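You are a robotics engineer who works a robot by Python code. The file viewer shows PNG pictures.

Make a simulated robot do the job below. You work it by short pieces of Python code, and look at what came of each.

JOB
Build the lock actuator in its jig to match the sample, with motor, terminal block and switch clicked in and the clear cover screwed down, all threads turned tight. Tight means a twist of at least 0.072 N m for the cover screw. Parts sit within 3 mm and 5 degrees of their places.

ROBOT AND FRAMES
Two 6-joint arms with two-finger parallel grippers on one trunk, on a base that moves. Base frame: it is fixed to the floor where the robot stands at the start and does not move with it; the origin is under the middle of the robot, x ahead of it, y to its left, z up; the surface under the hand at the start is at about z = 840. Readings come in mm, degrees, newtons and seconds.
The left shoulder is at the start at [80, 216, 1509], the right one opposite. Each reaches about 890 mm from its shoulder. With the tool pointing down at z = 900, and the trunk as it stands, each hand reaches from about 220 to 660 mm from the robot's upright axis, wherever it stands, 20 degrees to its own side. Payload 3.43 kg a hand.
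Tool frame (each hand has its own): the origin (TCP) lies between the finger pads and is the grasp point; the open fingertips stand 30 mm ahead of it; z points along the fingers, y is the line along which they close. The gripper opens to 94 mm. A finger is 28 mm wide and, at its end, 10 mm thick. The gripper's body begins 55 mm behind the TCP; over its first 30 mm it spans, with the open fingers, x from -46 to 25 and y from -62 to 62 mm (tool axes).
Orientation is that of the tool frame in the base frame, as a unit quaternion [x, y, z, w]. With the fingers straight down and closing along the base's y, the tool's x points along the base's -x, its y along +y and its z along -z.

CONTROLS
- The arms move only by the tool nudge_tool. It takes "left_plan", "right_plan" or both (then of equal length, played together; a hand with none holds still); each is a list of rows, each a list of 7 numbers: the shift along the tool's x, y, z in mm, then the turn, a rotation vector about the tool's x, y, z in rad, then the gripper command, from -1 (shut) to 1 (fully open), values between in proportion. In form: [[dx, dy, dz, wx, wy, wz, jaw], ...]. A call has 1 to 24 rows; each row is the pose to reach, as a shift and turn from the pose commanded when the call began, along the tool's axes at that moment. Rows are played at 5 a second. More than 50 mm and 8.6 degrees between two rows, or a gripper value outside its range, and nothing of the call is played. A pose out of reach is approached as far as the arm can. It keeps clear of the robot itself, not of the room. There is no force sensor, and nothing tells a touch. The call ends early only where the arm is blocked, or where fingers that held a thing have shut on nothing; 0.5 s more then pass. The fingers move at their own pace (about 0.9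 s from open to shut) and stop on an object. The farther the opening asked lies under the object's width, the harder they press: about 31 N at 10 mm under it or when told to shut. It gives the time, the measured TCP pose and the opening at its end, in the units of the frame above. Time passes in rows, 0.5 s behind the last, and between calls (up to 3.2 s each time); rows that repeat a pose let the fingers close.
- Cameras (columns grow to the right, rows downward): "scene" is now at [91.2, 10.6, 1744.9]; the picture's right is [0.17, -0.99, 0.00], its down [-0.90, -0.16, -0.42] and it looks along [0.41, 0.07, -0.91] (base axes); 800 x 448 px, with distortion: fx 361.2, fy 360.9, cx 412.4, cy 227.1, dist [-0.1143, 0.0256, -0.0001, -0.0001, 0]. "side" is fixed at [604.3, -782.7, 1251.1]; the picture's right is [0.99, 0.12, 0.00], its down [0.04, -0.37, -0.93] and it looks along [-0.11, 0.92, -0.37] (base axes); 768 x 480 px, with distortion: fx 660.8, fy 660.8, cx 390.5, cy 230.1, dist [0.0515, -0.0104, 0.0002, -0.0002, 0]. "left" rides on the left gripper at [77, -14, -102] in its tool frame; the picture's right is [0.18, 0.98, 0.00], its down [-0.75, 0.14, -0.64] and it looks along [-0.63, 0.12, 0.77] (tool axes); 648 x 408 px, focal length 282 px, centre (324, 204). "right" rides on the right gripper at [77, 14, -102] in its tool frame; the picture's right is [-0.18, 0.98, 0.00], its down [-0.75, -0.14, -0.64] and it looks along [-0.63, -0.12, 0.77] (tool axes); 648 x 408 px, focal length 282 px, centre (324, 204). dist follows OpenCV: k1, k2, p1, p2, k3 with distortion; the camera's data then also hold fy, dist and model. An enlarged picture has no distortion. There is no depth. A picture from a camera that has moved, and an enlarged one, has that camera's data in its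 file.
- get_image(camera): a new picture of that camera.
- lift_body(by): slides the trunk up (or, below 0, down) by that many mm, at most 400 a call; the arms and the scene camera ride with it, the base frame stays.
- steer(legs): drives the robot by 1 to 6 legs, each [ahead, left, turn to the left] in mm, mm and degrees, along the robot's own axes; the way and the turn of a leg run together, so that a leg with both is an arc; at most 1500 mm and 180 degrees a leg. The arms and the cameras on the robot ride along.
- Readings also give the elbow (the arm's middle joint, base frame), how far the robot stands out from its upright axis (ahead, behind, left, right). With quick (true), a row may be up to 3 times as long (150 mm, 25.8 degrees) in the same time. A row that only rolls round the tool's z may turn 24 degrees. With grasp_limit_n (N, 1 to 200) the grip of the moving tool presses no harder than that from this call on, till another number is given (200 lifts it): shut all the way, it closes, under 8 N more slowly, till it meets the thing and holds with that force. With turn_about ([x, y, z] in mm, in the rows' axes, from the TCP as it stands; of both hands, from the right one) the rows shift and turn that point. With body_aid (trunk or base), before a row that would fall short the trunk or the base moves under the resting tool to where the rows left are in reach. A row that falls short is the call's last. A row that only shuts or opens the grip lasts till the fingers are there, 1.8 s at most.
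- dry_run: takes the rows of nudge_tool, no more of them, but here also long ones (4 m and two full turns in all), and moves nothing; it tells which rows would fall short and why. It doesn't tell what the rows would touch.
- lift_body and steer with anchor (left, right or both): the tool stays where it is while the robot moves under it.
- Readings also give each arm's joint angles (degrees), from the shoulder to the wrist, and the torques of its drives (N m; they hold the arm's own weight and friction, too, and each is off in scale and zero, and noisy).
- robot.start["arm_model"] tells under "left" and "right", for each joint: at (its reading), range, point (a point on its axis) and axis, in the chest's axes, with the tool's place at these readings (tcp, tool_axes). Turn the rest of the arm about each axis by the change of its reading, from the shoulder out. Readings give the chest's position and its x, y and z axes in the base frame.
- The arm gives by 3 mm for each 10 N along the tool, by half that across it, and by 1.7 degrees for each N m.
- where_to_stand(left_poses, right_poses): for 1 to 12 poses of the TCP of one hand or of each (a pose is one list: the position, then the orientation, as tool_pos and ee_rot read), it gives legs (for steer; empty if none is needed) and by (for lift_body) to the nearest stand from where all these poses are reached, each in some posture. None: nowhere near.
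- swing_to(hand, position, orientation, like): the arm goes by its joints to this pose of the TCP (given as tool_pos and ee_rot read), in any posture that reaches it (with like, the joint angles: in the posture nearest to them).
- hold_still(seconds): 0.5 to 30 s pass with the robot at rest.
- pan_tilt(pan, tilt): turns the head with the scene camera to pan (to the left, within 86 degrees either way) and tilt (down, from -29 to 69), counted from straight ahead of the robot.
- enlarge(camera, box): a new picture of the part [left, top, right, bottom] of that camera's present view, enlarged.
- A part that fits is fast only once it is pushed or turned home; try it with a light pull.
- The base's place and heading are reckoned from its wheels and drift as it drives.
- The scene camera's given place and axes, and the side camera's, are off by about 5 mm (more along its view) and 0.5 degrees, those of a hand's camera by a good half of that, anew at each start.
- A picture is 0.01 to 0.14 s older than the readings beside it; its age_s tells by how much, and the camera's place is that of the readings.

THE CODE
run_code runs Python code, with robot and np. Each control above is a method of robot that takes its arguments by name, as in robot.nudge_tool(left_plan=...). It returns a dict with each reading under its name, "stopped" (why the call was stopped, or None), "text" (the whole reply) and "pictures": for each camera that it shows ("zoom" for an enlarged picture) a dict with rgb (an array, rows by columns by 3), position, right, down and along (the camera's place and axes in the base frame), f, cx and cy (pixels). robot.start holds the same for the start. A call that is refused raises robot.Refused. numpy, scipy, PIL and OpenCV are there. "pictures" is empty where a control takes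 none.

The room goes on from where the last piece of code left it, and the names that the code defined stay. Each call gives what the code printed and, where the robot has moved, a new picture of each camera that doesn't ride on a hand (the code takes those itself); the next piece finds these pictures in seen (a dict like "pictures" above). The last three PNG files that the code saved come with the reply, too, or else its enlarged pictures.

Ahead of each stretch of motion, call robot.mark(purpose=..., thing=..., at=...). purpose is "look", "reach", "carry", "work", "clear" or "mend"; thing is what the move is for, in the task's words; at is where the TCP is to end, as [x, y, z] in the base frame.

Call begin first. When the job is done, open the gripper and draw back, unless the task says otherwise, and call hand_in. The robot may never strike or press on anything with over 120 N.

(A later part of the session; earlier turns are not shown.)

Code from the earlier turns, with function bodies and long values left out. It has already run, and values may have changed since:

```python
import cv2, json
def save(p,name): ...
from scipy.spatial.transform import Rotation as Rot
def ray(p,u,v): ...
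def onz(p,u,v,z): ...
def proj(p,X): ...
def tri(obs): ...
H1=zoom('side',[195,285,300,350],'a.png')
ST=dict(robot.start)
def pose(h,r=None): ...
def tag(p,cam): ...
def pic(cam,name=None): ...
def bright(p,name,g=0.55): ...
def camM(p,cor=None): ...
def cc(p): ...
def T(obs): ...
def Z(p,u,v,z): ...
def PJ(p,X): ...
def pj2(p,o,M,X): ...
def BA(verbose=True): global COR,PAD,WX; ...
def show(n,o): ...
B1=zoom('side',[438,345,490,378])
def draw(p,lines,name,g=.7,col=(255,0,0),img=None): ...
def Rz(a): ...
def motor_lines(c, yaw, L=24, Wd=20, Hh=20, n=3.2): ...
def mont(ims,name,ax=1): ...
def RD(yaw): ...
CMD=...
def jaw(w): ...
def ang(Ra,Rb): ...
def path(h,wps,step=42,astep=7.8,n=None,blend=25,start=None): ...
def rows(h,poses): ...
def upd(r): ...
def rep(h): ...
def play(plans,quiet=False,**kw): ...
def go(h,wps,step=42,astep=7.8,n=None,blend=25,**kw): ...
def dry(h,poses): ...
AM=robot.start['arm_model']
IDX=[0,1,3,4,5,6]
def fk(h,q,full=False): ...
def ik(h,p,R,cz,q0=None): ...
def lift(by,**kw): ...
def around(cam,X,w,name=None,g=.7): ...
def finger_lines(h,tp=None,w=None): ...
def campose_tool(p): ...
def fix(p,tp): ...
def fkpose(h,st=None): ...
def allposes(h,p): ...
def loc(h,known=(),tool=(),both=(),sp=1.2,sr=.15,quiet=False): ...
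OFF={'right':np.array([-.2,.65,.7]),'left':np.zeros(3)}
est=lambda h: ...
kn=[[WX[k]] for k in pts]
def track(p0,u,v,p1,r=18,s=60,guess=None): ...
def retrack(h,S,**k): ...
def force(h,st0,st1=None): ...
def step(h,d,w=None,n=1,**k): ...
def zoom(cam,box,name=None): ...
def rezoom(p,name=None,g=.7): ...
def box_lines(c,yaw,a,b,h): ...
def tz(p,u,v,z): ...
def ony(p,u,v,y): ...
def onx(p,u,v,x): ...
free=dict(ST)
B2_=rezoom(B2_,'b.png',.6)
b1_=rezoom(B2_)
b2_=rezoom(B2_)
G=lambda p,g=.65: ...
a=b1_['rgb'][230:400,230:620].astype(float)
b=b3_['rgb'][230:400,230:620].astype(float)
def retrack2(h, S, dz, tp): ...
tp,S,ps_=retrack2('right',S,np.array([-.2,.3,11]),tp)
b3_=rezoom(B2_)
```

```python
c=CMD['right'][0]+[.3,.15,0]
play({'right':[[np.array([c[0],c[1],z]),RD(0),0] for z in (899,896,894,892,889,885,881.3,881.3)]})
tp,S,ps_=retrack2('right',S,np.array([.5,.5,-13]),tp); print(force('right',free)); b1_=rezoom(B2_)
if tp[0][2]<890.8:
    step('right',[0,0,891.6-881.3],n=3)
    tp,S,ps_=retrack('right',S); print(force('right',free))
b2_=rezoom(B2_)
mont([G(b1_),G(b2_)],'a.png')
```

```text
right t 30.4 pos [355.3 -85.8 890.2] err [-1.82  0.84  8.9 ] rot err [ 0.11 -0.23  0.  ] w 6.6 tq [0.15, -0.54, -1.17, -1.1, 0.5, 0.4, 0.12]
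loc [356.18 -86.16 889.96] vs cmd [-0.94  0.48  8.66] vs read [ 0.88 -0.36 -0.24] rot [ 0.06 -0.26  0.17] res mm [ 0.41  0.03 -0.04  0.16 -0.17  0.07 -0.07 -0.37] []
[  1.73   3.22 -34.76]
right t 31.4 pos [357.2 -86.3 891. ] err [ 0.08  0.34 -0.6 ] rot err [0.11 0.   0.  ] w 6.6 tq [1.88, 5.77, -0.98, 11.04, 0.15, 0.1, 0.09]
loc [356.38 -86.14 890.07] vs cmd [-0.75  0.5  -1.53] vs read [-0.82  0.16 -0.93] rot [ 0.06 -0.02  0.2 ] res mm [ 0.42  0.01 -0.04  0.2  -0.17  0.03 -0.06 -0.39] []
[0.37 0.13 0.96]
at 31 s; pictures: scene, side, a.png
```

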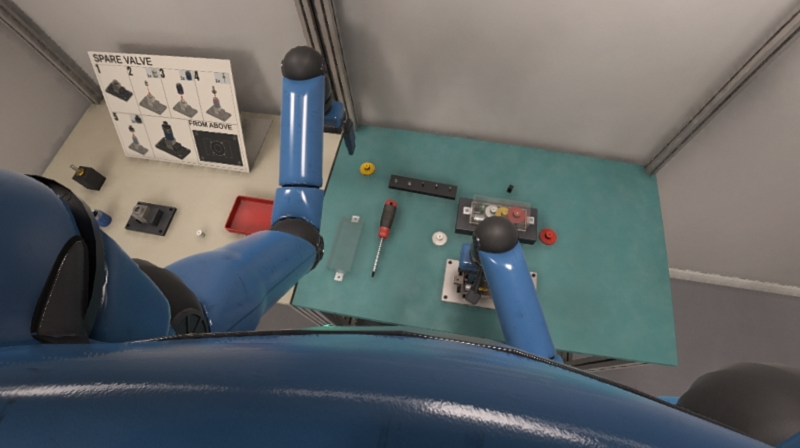

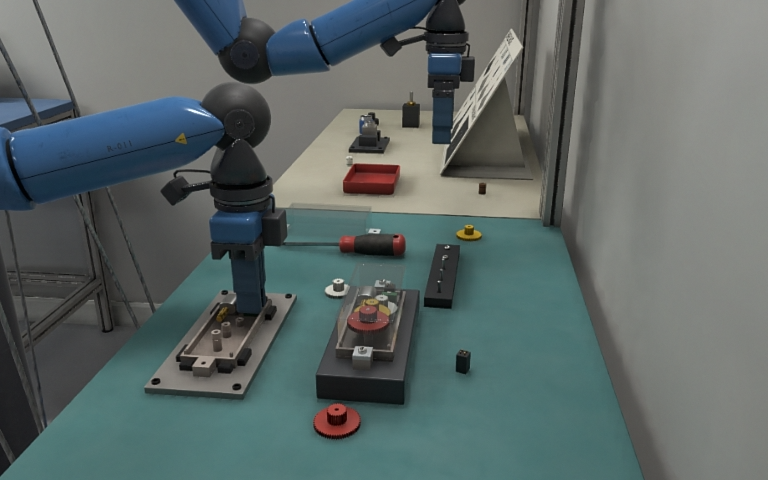

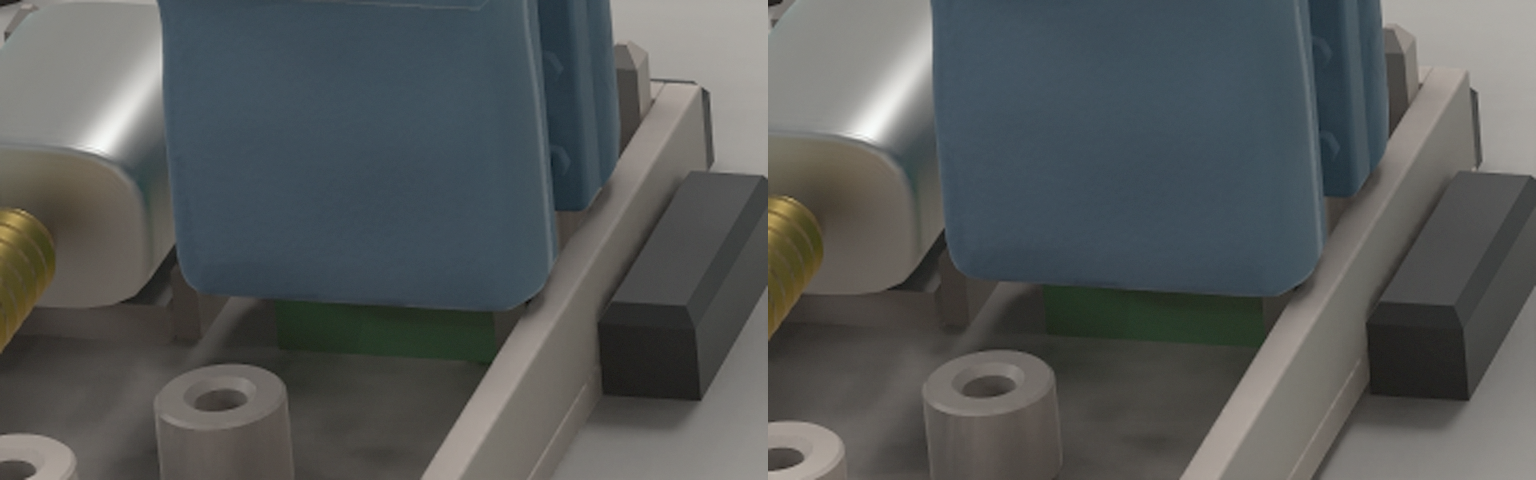

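```python
robot.mark(purpose='clear',thing='switch',at=[357,-87,930])
c=CMD['right'][0]+[0,0,-2]
play({'right':[[c,RD(0),0],[c,RD(0),16]]},quiet=True)
Bk=rezoom(B1); print('block shift px',np.array(track(B1,396,118,Bk))-PJ(Bk,Z(B1,396,118,864)))
blc=np.array([614.9,-157.7,861.7]); ybl=-20
gb=blc-RD(ybl)@[-6,0,0]; OFF['right']=np.array([-.2,.6,.3])
robot.mark(purpose='reach',thing='terminal block',at=[float(gb[0]),float(gb[1]),886])
go('right',[(c+[0,0,45],None,None),([410,-100,972],RD(-4),None),([gb[0]-8,gb[1],972],RD(ybl),26),(np.array([gb[0],gb[1],899])-OFF['right'],None,26)],step=38,blend=28)
A=around('right',blc+[0,0,-6],130); B=around('side',blc+[0,0,0],110)
draw(fix(A,est('right')),box_lines(blc,ybl,12,12,21),'a.png');draw(B,finger_lines('right',est('right'))+box_lines(blc,ybl,12,12,21),'b.png');
Hs=rezoom(H1); draw(Hs,kn,'c.png');
```

```text
block shift px [ 0.21 -0.19]
right t 35.3 pos [ 609.1 -155.5  900.3] err [-0.36  0.75  1.6 ] rot err [-0.23  0.04 -0.04] w 26.4 tq [0.92, 15.11, -0.95, 9.93, 0.13, -0.1, 0.16]
at 35 s; pictures: scene, side, a.png, b.png, c.png
```

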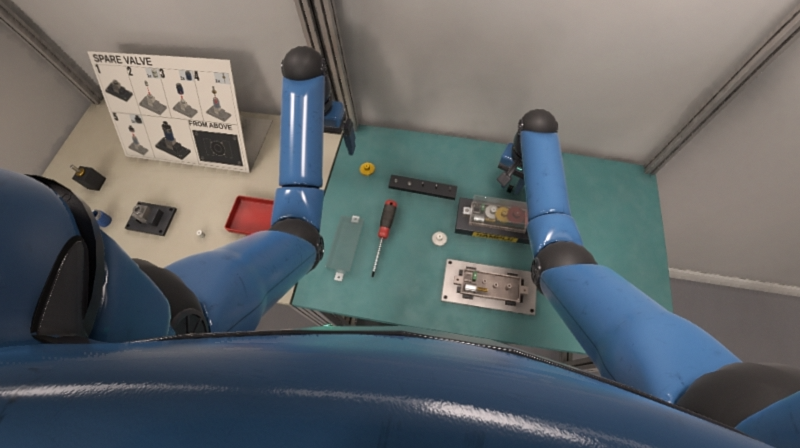

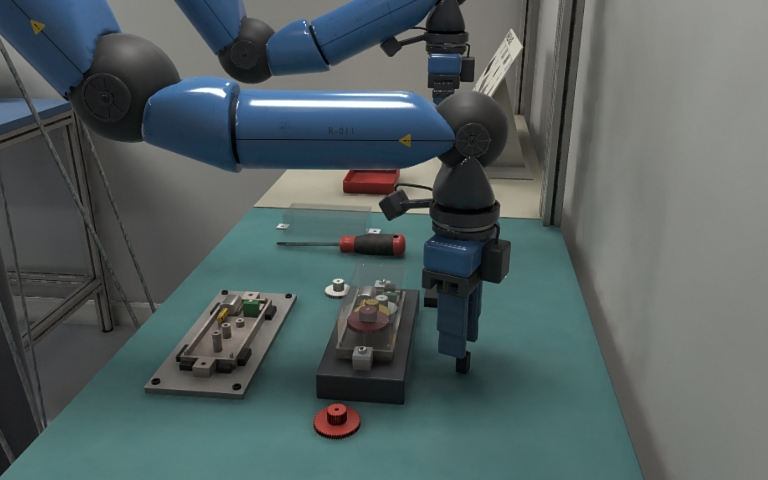

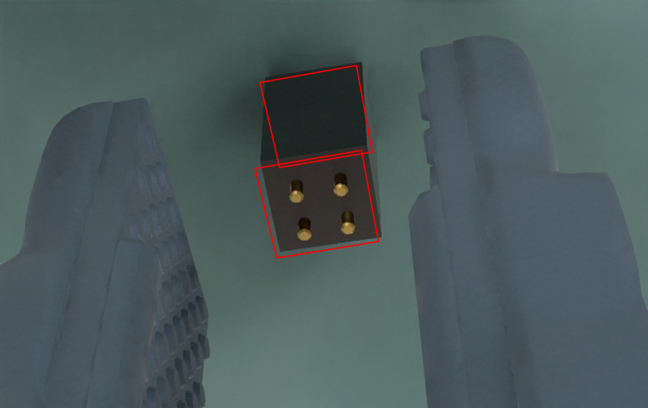

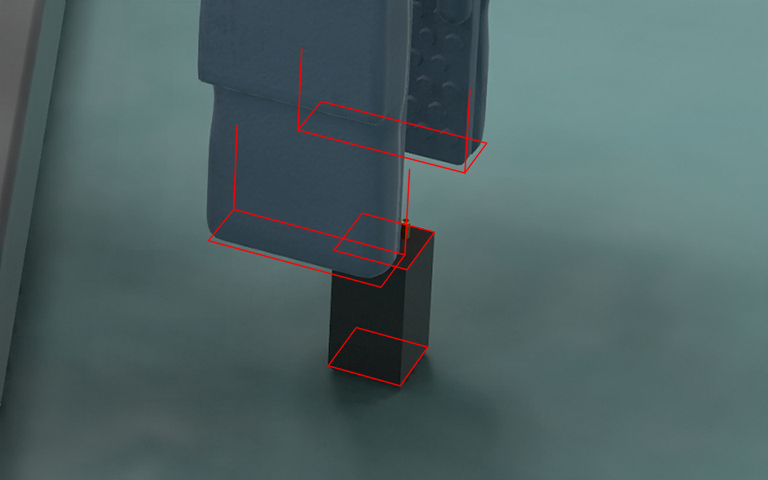

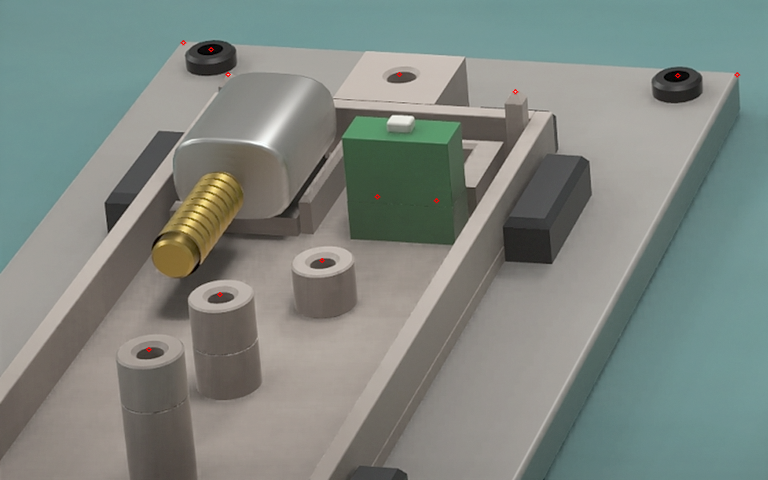

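```python
S=dict(known=[(A,296.5,196,WX['tb1']),(A,341,189.5,WX['tb2']),(A,304.5,234,WX['tb3']),(A,348,228,WX['tb4'])],tool=[(B,464,165.5,[-13.84,13.2+.93,30])])
tp=loc('right',**S); OFF['right']=tp[0]-CMD['right'][0]
g=np.array([gb[0],gb[1],885.7])-OFF['right']
play({'right':path('right',[(g,None,20)],n=2)+[[g,RD(ybl),0]]})
A=rezoom(A); B=rezoom(B)
draw(fix(A,est('right')),box_lines(blc,ybl,12,12,21),'a.png',.55);draw(B,finger_lines('right',est('right'))+box_lines(blc,ybl,12,12,21),'b.png',.55);
```

```text
loc [ 609.1  -156.09  900.15] vs cmd [-0.36  0.15  1.45] vs read [ 0.   -0.59 -0.15] rot [-0.24  0.04 -0.03] res mm [-0.01  0.05  0.02 -0.02  0.01  0.02  0.04  0.04  0.11 -0.06] []
right t 36.8 pos [ 608.6 -155.8  885.2] err [-1.02  0.    0.95] rot err [-0.23  0.04 -0.04] w 10.8 tq [0.33, 15.17, -0.83, 9.0, 0.09, 0.16, 0.21]
at 37 s; pictures: scene, side, a.png, b.png
```

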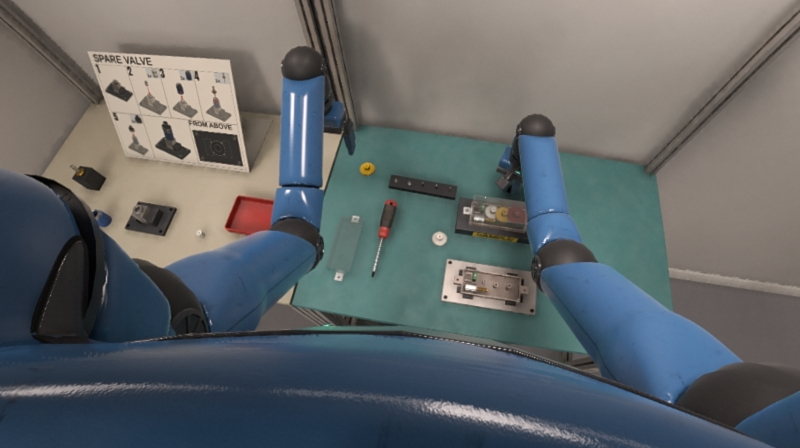

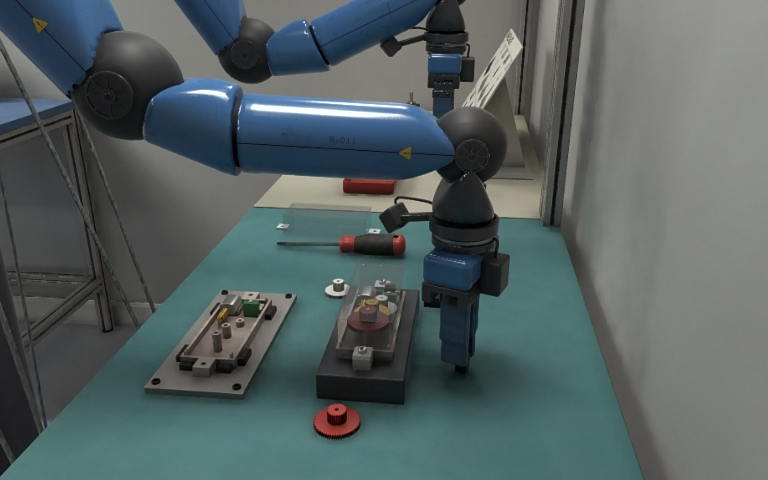

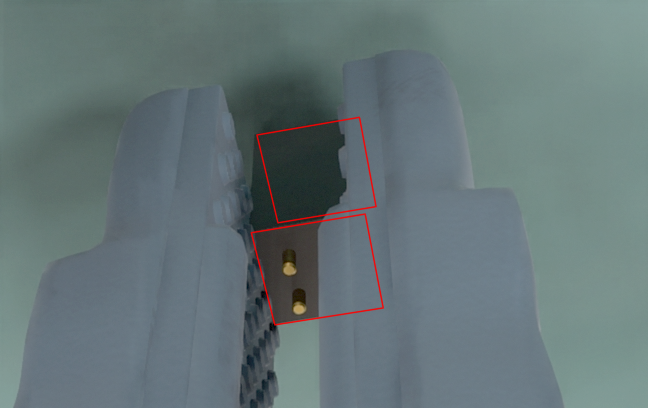

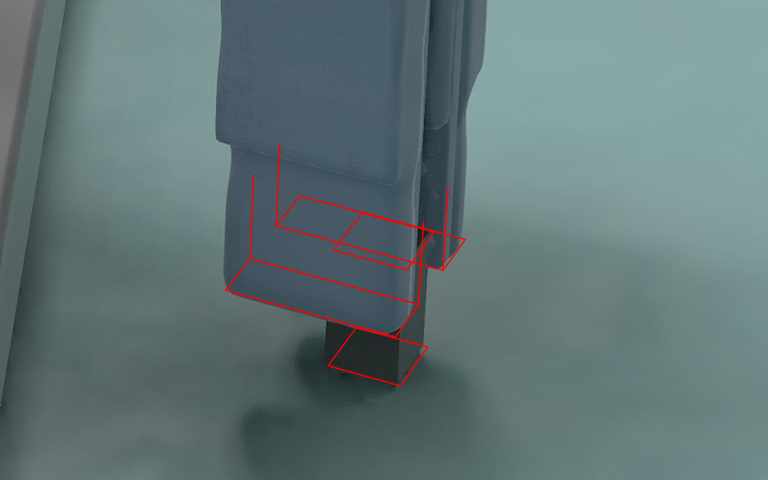

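```python
A_bl=A; bl_t=np.array([-6,0,45.6]); pk=np.array([353.9,-72.6,850])
robot.mark(purpose='carry',thing='terminal block',at=[354,-66.6,895.6])
OFF['right']=np.array([-.8,.9,.5])
tg=pk+[0,0,11]-RD(-90)@bl_t-OFF['right']; c=CMD['right'][0]
ps=path('right',[([c[0],c[1],988],None,None),([440,-95,985],RD(-75),None),(tg+[0,0,45],RD(-90),None),(tg,None,None)],step=36,blend=28); dry('right',ps); play({'right':ps})
A=around('right',[350,-66,862],260); B=around('side',[352,-75,866],70)
draw(fix(A,est('right')),kn,'a.png');draw(B,finger_lines('right',est('right'))+kn,'b.png');
A2=rezoom(A_bl,'c.png',.55)
```

```text
every row is in reach
right t 39.3 pos [ 460.2 -101.4  986.3] err [105.5 -33.9  80.2] rot err [ 0.08 -0.24 21.51] w 10.8 tq [1.45, 9.86, -0.73, 9.75, 0.02, 0.22, 0.11]
at 39 s; pictures: scene, side, a.png, b.png, c.png
```

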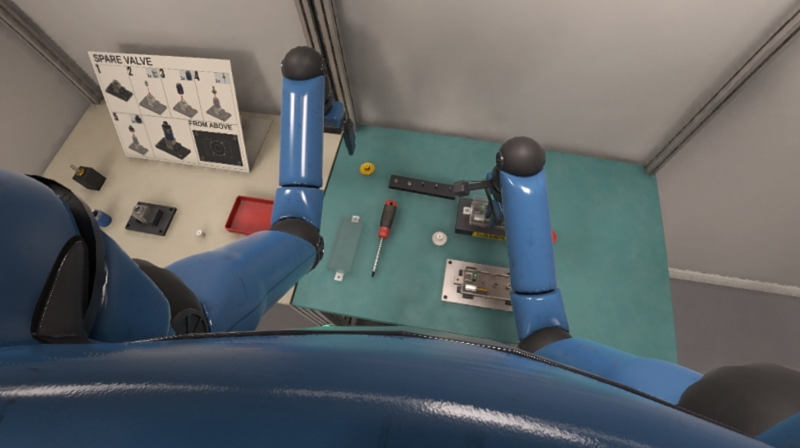

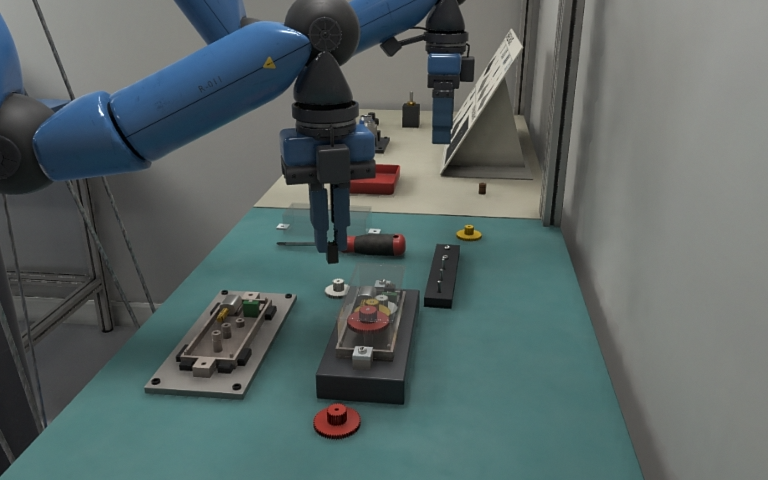

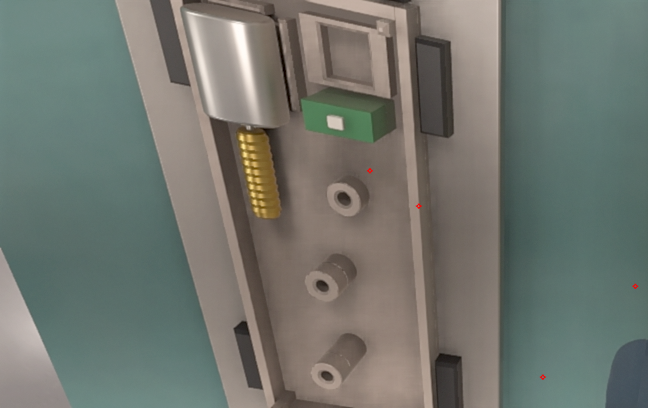

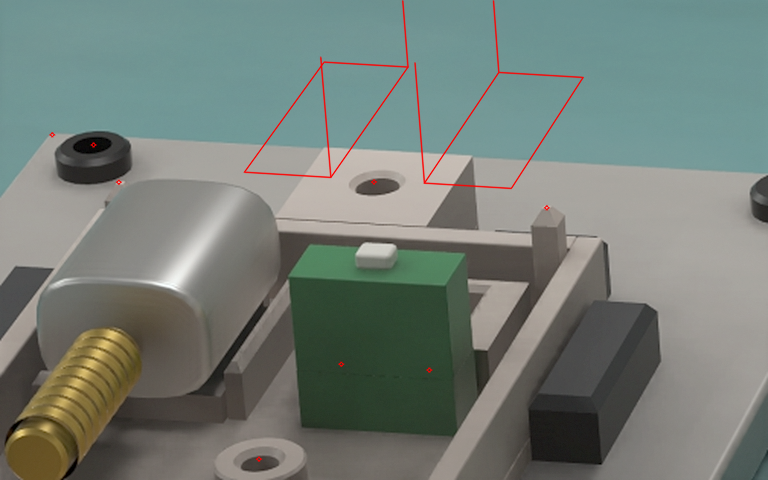

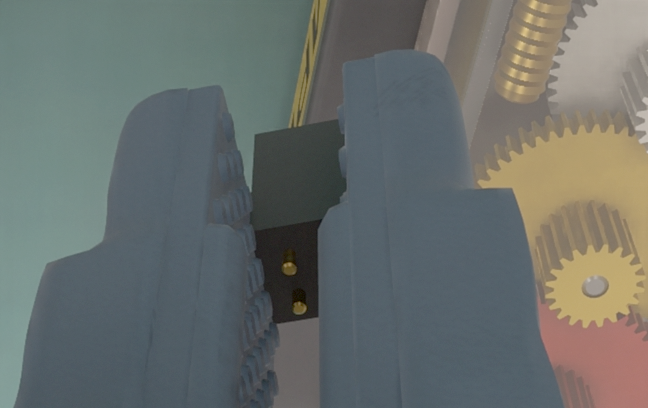

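```python
print(ST['text'])
for i,p in enumerate(ps): print(i+1,p[0],np.degrees(np.arctan2(-p[1][1,0],-p[1][0,0])).round(1),ik('right',p[0],p[1],1438)[0])
```

```text
t: 39.3
left_tool_pos: [568.3, 290.0, 1022.6]
left_ee_rot: [0.0, 1.0, -0.001, 0.0]
left_width: 93.9
left_joint angles: [8.8, 25.6, 0.0, 89.2, 0.0, -114.9, -8.8]
left_joint torques: [0.02, 14.61, 0.26, 7.62, 0.12, -0.06, -0.01]
left_elbow: [270.6, 244.6, 1127.5]
right_tool_pos: [460.2, -101.4, 986.3]
right_ee_rot: [0.563, 0.827, 0.002, 0.001]
right_width: 10.8
right_joint angles: [-16.6, 9.0, 0.0, 106.6, 0.1, -115.3, 85.2]
right_joint torques: [1.45, 9.86, -0.73, 9.75, 0.02, 0.22, 0.11]
right_elbow: [171.4, -186.3, 1086.7]
right hand out of reach, approached as far as the arm can: row 10 (row 10: joint 5 at its end (1 is at the shoulder); short by 9.0 mm and 3.0 degrees)
right joints allow a turn about the tool's z of: [80.0, -250.0]
trunk travel left (down, up): [-770.0, 70.0]
robot x, y, heading: [1.5, 3.5, -0.1]
stands out: [614.0, 332.0, 353.0, 304.0]
chest position: [-0.0, 0.2, 1438.0]
chest axes: [[1.0, 0.0, -0.0002], [0.0, 1.0, -0.0001], [0.0002, 0.0001, 1.0]]
head pan, tilt: [9.9, 65.3]
1 [ 609.62 -155.8   903.83] -20.0 [ -6.45  30.35   0.    59.92   0.   -90.28  26.45]
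2 [ 609.62 -155.8   939.43] -20.0 [ -6.45  29.97   0.    66.96   0.   -96.94  26.45]
3 [ 608.27 -155.32  972.99] -20.0 [  -6.52   30.09    0.     72.79    0.   -102.89   26.52]
4 [ 594.33 -150.32  987.47] -24.9 [  -7.24   28.14    0.     78.65    0.   -106.79   32.14]
5 [ 570.71 -141.85  987.31] -32.6 [  -8.55   24.46    0.     84.57    0.   -109.04   41.17]
6 [ 546.92 -133.33  986.89] -40.3 [ -10.     20.94    0.     89.99    0.   -110.93   50.33]
7 [ 523.13 -124.8   986.47] -48.0 [ -11.59   17.56    0.     94.97    0.   -112.55   59.63]
8 [ 499.34 -116.27  986.05] -55.8 [ -13.33   14.31    0.     99.59    0.   -113.9    69.09]
9 [ 475.55 -107.74  985.63] -63.5 [ -15.26   11.15    0.    103.88    0.   -115.03   78.74]
10 [451.55 -99.17 984.88] -71.2 [ -17.41    8.03    0.    107.85    0.01 -115.89   88.6 ]
11 [423.78 -89.79 978.33] -77.8 [ -20.11    4.2     0.    111.39    0.01 -115.6    97.93]
12 [392.29 -79.62 966.04] -83.4 [ -23.55   -0.28    0.    114.29    0.01 -114.01  106.94]
13 [363.09 -70.2  951.63] -89.0 [ -27.21   -4.39    0.    116.01    0.01 -111.63  116.17]
14 [354.7  -67.5  922.12] -90.0 [ -28.35   -6.36    0.    112.59    0.01 -106.23  118.36]
15 [354.7 -67.5 906.1] -90.0 [ -28.35   -6.72    0.    110.04    0.01 -103.32  118.36]
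at 39 s; pictures: none, as the robot has not moved
```

```python
def resync(h):
    p=pic(h); Rm=Rot.from_matrix([pose(h)[1],fkpose(h)[1],campose_tool(p)[1]]).mean().as_matrix()
    CMD[h][0]=(pose(h)[0]+fkpose(h)[0])/2-np.array([-.7,.5,.3])*(h=='right'); CMD[h][1]=Rm; print('resync',CMD[h][0])
def check(h,poses):
    q=np.array(ST[h+'_joint angles']); rg=np.array(AM[h]['range']); cz=1508.3-ST['trunk travel left (down, up)'][1]; ok=True
    for i,(p,R,w) in enumerate(poses):
        q,e=ik(h,p,R,cz,q)
        if e>.3 or (q[IDX]<rg[IDX,0]+.3).any() or (q[IDX]>rg[IDX,1]-.3).any(): print('LIMIT',h,i+1,p,q,e); ok=False
    return ok
_play=play
def play(plans,force_=False,**kw):
    if not all([check(h,ps) for h,ps in plans.items()]) and not force_: raise RuntimeError('plan hits a limit; nothing moved')
    N=len(next(iter(plans.values()))); quiet=kw.pop('quiet',False)
    for i in range(0,N,24):
        r=_play({h:ps[i:i+24] for h,ps in plans.items()},quiet=quiet or i+24<N,**kw)
        if 'out of reach' in r['text']:
            print(r['text']); [resync(h) for h in plans]; raise RuntimeError('fell short')
    return r
resync('right')
go('right',[([425,-88,968],RD(-80),None),(tg+[0,0,38],RD(-90),None),(tg,None,None)],step=34,blend=22)
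A=around('right',[350,-66,862],260); B=around('side',[352,-75,866],70); allposes('right',A)
draw(fix(A,est('right')),kn,'a.png');draw(B,finger_lines('right',est('right'))+kn,'b.png');
A2=rezoom(A_bl,'c.png',.55)
```

```text
resync [ 460.66 -102.11  985.27]
LIMIT right 1 [447.74 -97.   979.02] [ -17.86    7.19    0.    107.76    0.05 -114.79   90.55] 0.0
Traceback (most recent call last):
  File "code48", line 21, in <module>
    go('right',[([425,-88,968],RD(-80),None),(tg+[0,0,38],RD(-90),None),(tg,None,None)],step=34,blend=22)
    ~~^^^^^^^^^^^^^^^^^^^^^^^^^^^^^^^^^^^^^^^^^^^^^^^^^^^^^^^^^^^^^^^^^^^^^^^^^^^^^^^^^^^^^^^^^^^^^^^^^^^
  File "code17", line 48, in go
    def go(h,wps,step=42,astep=7.8,n=None,blend=25,**kw): return play({h:path(h,wps,step,astep,n,blend)},**kw)
                                                                 ~~~~^^^^^^^^^^^^^^^^^^^^^^^^^^^^^^^^^^^^^^^^^
  File "code48", line 13, in play
    if not all([check(h,ps) for h,ps in plans.items()]) and not force_: raise RuntimeError('plan hits a limit; nothing moved')
                                                                        ^^^^^^^^^^^^^^^^^^^^^^^^^^^^^^^^^^^^^^^^^^^^^^^^^^^^^^
RuntimeError: plan hits a limit; nothing moved
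at 39 s; pictures: none, as the robot has not moved
```

```python
go('right',[([425,-88,960],RD(-80),None),(tg+[0,0,34],RD(-90),None),(tg,None,None)],step=34,blend=22)
A=around('right',[350,-66,862],260); B=around('side',[352,-75,866],70); allposes('right',A)
draw(fix(A,est('right')),kn,'a.png');draw(B,finger_lines('right',est('right'))+kn,'b.png');
A2=rezoom(A_bl,'c.png',.55)
```

```text
right t 40.9 pos [352.4 -68.2 903.2] err [-2.3 -0.7 -2.9] rot err [ 0.   -0.16 -0.  ] w 10.8 tq [1.63, 5.63, -0.91, 10.55, 0.16, 0.08, 0.14]
  cmd [354.7 -67.5 906.1] [0. 0. 0.]
  read [352.4 -68.2 903.2] [ 0.   -0.16 -0.  ]
  cam [351.99 -62.94 903.07] [-0.07 -0.09  0.14]
  fk [352.32 -66.57 903.65] [-0.18 -0.07  0.06]
at 41 s; pictures: scene, side, a.png, b.png, c.png
```

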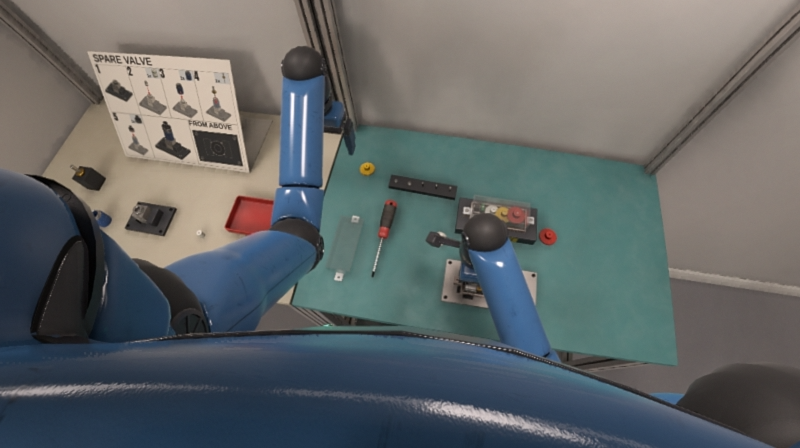

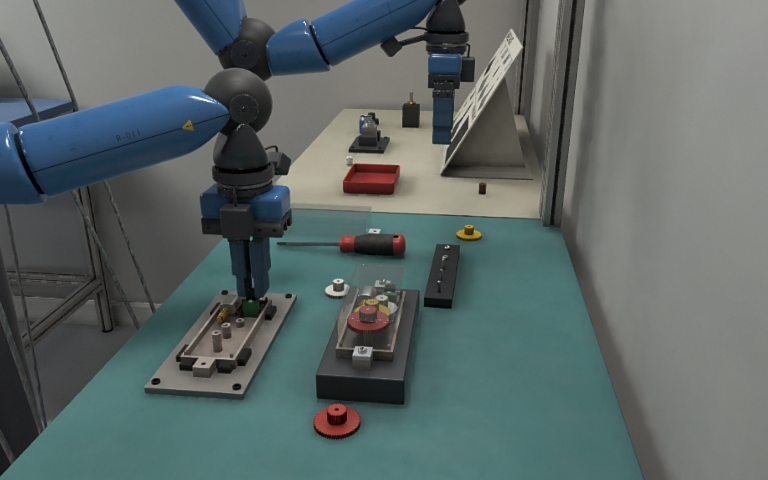

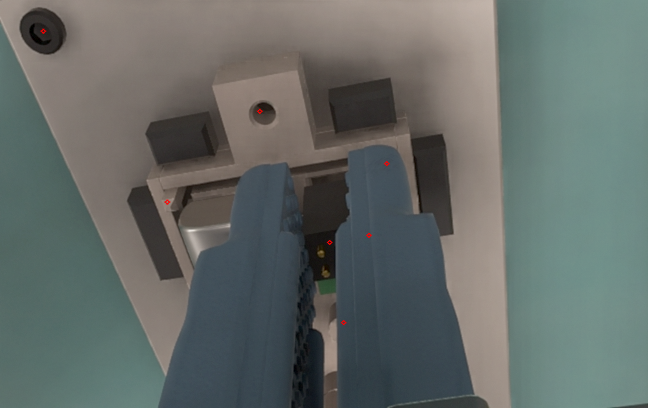

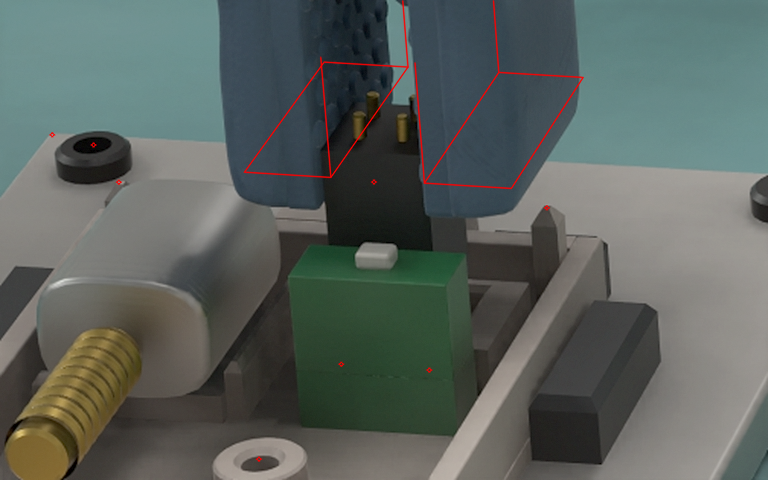

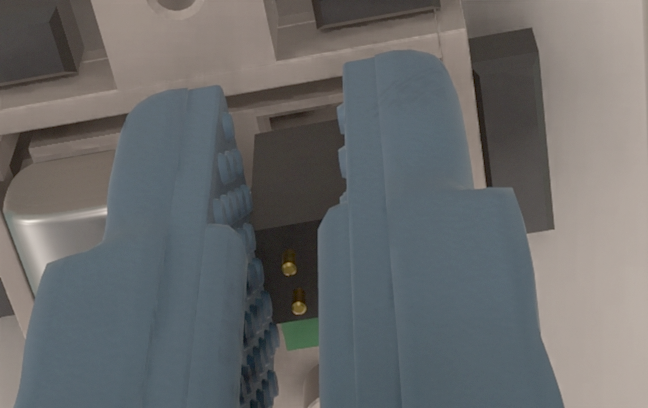

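```python
S=dict(known=[(A,262.5,113,WX['earL']),(A,167,204,WX['postNL']),(A2,257,116,[346.9,-66.0,855.8])],both=[((A2,289,269),(B,372,95)),((A2,299,308),(B,358.5,114))])
tp=loc('right',**S)
print('block bottom',tp[0]+tp[1]@bl_t)
Af=fix(A2,tp); zb=tp[0][2]-45.6
print('edge bottom',Z(Af,255,133,zb+.8),'top',Z(Af,255,231,zb+21.7),Z(Af,276,323,zb+21.7))
print('pocket chamfer',Z(Af,257,116,855.8),Z(Af,271,118,854.8),Z(Af,230,108,855.8))
print(Z(B,377,182,858.9),Z(B,260,459,857.7),Z(B,548,208,864.7))
A5=around('right',[348,-66,857],50,'a.png',.55)
```

```text
loc [352.72 -67.52 902.74] vs cmd [-1.98 -0.02 -3.36] vs read [ 0.32  0.68 -0.46] rot [ 0.02 -0.07  0.1 ] res mm [-0.08 -0.01  0.05  0.37 -0.21 -0.15  0.12 -0.06 -0.13 -0.03  0.1  -0.05 -0.11 -0.02] [[350.34 -70.57 882.  ]
 [350.41 -75.53 882.08]]
block bottom [352.78 -73.51 857.14]
edge bottom [346.68 -67.19 857.94] top [347.22 -67.39 878.84] [347.01 -79.3  878.84]
pocket chamfer [347.07 -66.2  855.8 ] [348.49 -67.27 854.8 ] [344.22 -64.63 855.8 ]
[342.07 -48.02 858.9 ] [ 349.11 -111.01  857.7 ] [367.41 -62.63 864.7 ]
at 41 s; pictures: a.png
```

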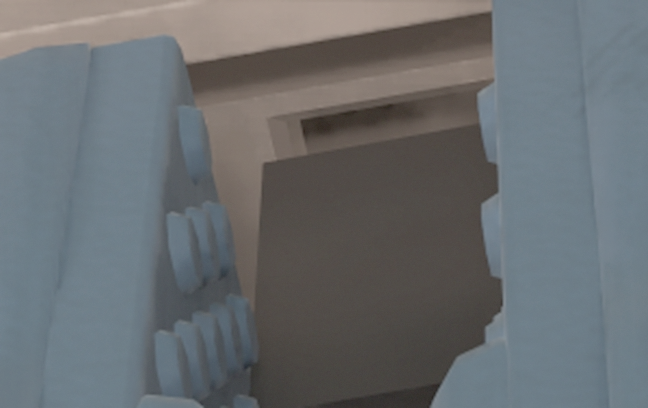

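```python
free=dict(ST); c=CMD['right'][0]+[1.1,.6,0]
play({'right':[[c+[0,0,z],RD(-90),0] for z in (0,-1.5,-4)]})
S=dict(known=S['known'][:2],both=S['both'])
tp,S,ps_=retrack('right',S); print(force('right',free))
mont([G(ps_[1]),G(ps_[2])],'a.png')
```

```text
right t 41.8 pos [354.2 -65.7 899.2] err [-1.6  1.2 -2.9] rot err [ 0.   -0.16  0.08] w 10.8 tq [1.61, 6.72, -1.38, 9.72, 0.08, 0.15, 0.14]
loc [354.39 -67.   900.5 ] vs cmd [-1.41 -0.1  -1.6 ] vs read [ 0.19 -1.3   1.3 ] rot [-0.01 -0.11  0.16] res mm [-0.17 -0.04  0.01  0.18  0.07 -0.04 -0.08 -0.02  0.08 -0.04 -0.08 -0.02] [[351.87 -70.6  878.95]
 [351.97 -75.57 879.05]]
[ 0.79  0.04 -1.56]
at 42 s; pictures: scene, side, a.png
```

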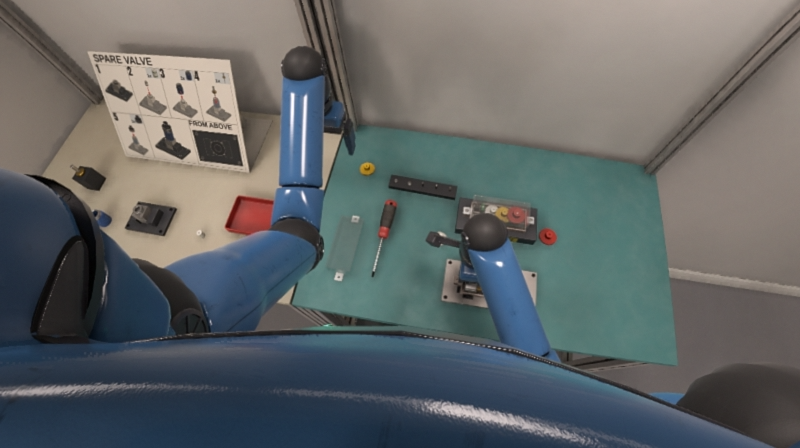

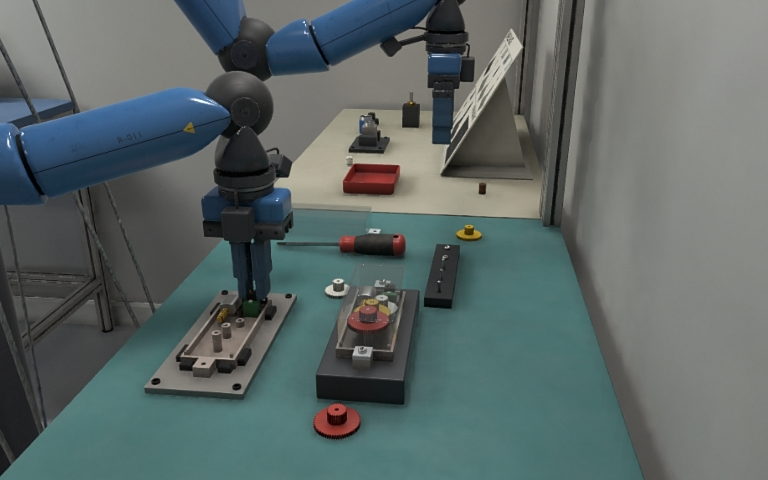

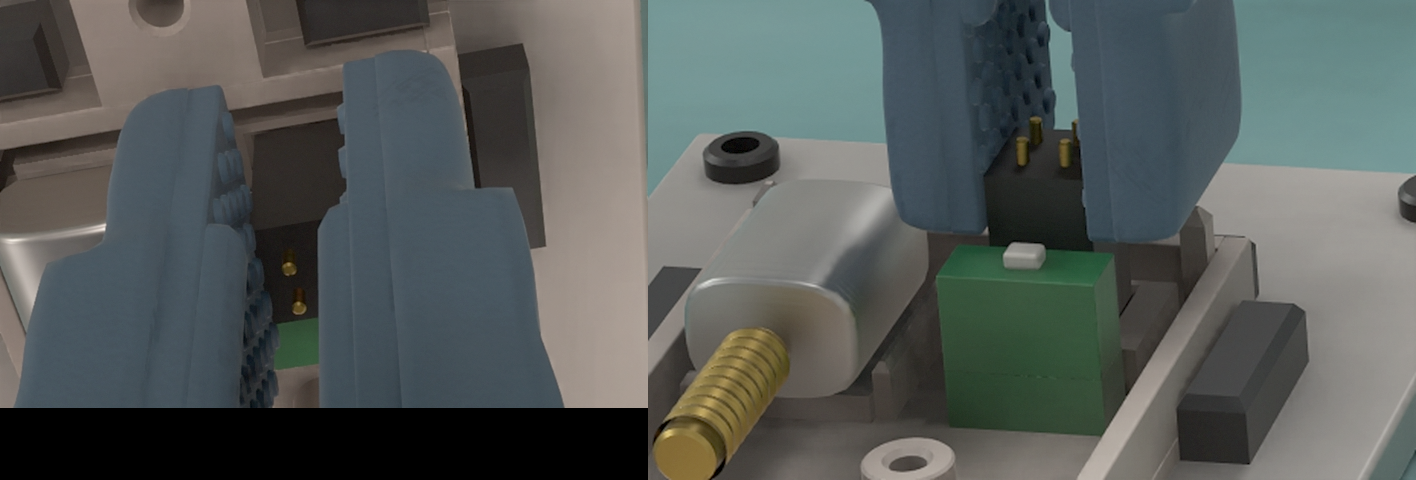

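```python
robot.mark(purpose='work',thing='terminal block',at=[354,-66.6,895.6])
c=CMD['right'][0]+[-.3,.35,0]
play({'right':[[c+[0,0,z],RD(-90),0] for z in (-1.5,-3.5,-6,-8.5,-10.7)]})
tp,S,ps_=retrack('right',S); print(force('right',free))
mont([G(ps_[1]),G(ps_[2])],'a.png')
```

```text
right t 43.0 pos [353.7 -65.6 896.3] err [-1.8   0.95  4.9 ] rot err [-0.32 -0.16  0.08] w 10.8 tq [0.37, 2.64, -1.05, 2.77, 0.29, 0.51, 0.17]
weak match 0.71 (298.9468994140625, 307.9795227050781)
loc [353.94 -67.05 896.55] vs cmd [-1.56 -0.5   5.15] vs read [ 0.24 -1.45  0.25] rot [-0.33 -0.16  0.1 ] res mm [-0.04 -0.07  0.11  0.07  0.17 -0.08 -0.19 -0.04 -0.26  0.11  0.3   0.05] [[351.55 -70.67 875.11]
 [350.84 -72.01 873.23]]
[  2.08   2.26 -22.9 ]
at 43 s; pictures: scene, side, a.png
```

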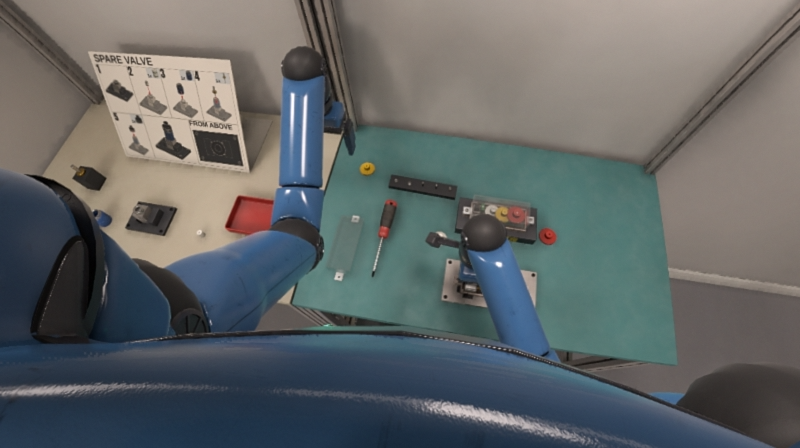

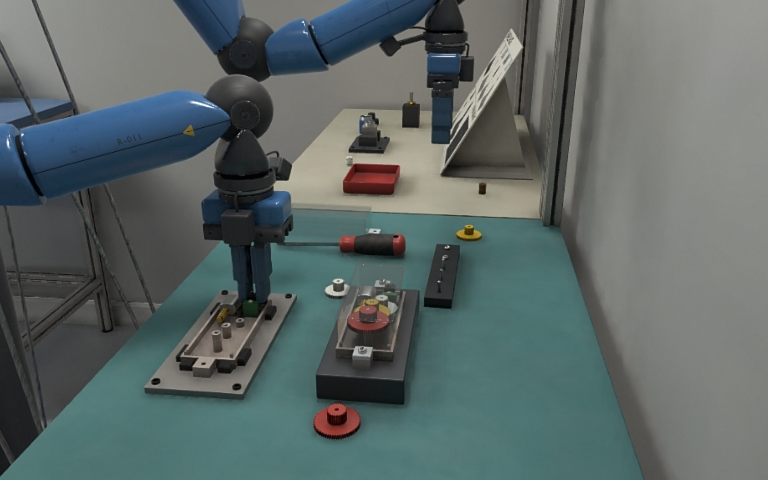

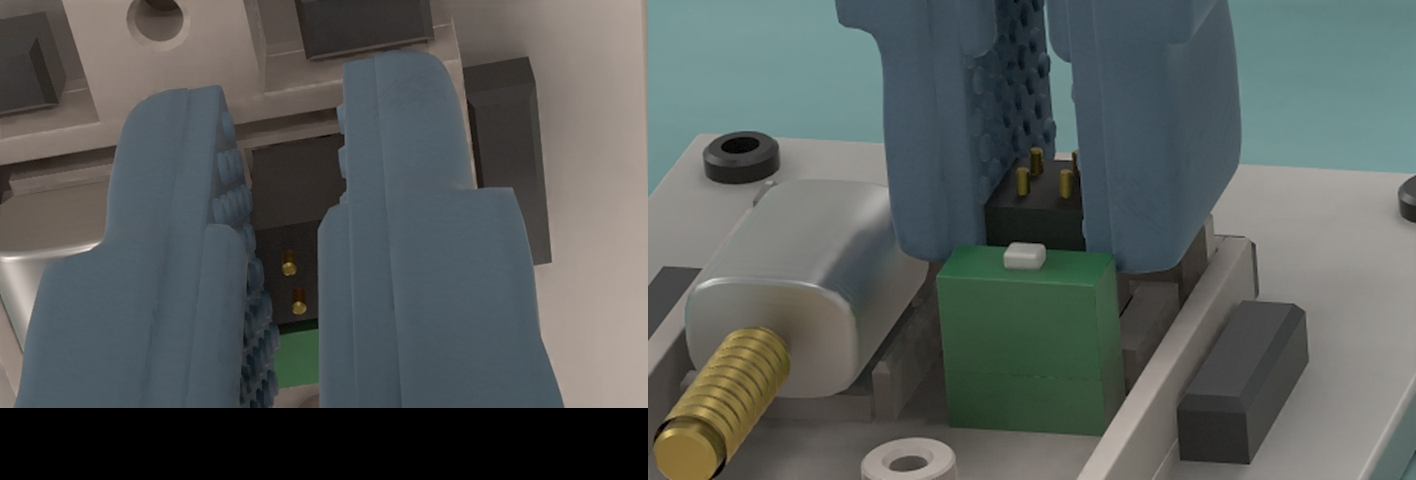

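```python
b1_=ps_[2]; S['both']=S['both'][:1]
step('right',[0,0,9.3],n=3)
tp,S,ps_=retrack('right',S); print(force('right',free))
mont([G(b1_),G(ps_[2])],'a.png'); print('switch button shift px',np.array(track(b1_,377,255,ps_[2]))-[377,255])
```

```text
right t 43.9 pos [354.8 -67.  898.9] err [-0.7  -0.45 -1.8 ] rot err [-0.08 -0.08  0.16] w 10.8 tq [1.25, 6.66, -1.29, 11.13, -0.12, 0.22, 0.11]
loc [354.21 -66.76 897.57] vs cmd [-1.29 -0.21 -3.13] vs read [-0.59  0.24 -1.33] rot [-0.08 -0.11  0.16] res mm [-0.06 -0.06  0.21 -0.03 -0.14  0.07  0.15  0.03] [[351.6  -69.76 877.09]]
[ 1.14 -0.58  1.6 ]
switch button shift px [ -1.72 -19.39]
at 44 s; pictures: scene, side, a.png
```

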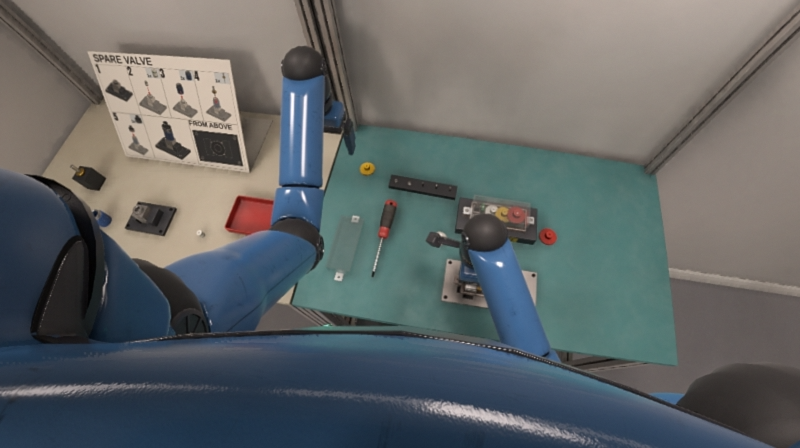

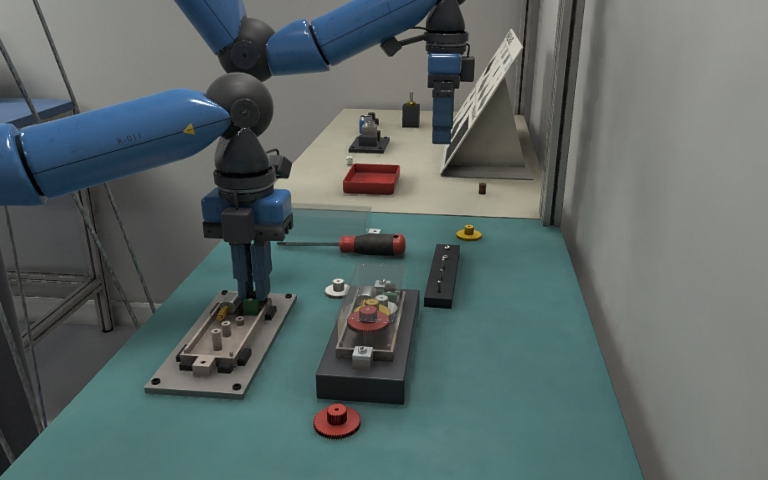

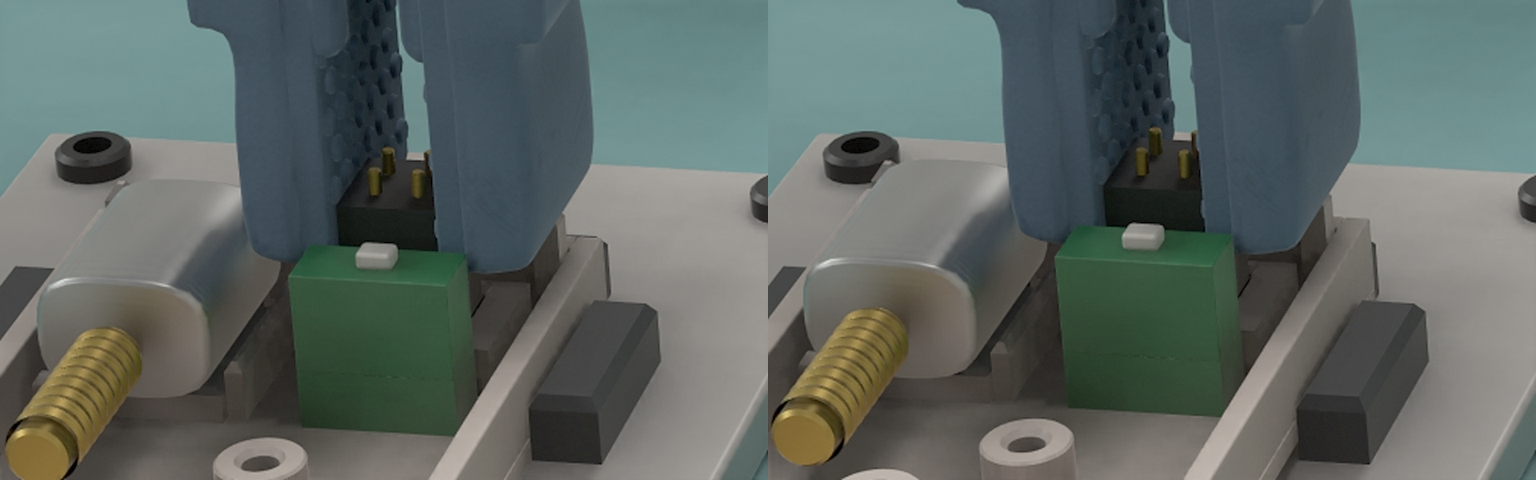

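```python
robot.mark(purpose='clear',thing='terminal block',at=[355,-67,925])
CMD['right'][0]=CMD['right'][0]+[-.7,-.8,-2.9]
c=CMD['right'][0]+[.2,0,-2.9]
play({'right':[[c,RD(-90),0],[c,RD(-90),14.6]]},quiet=True)
pin=WX['pin3']; OFF['right']=np.array([-.4,.4,.8])
robot.mark(purpose='reach',thing='gear pin',at=[float(pin[0]),float(pin[1]),888.5])
go('right',[(c+[0,0,30],None,None),([440,-10,962],RD(-50),18),([pin[0]-10,pin[1]+2,952],RD(-3),18),([pin[0],pin[1],925],RD(0),18),(np.array([pin[0],pin[1],902])-OFF['right'],None,18)],step=36,blend=22)
A=around('right',pin+[0,0,-6],108); B=around('side',pin+[0,0,0],80)
pl=lambda P,L=15.6:[[P],[P,P-[0,0,L]]]
draw(fix(A,est('right')),pl(pin),'a.png');draw(B,finger_lines('right',est('right'))+pl(pin),'b.png');
Hs=rezoom(H1); draw(Hs,kn,'c.png');
```

```text
right t 48.4 pos [583.6   2.3 901.8] err [2.49 2.6  0.6 ] rot err [-0.11  0.   -0.11] w 18.0 tq [0.69, 15.35, -0.85, 10.39, 0.13, -0.06, 0.23]
at 48 s; pictures: scene, side, a.png, b.png, c.png
```

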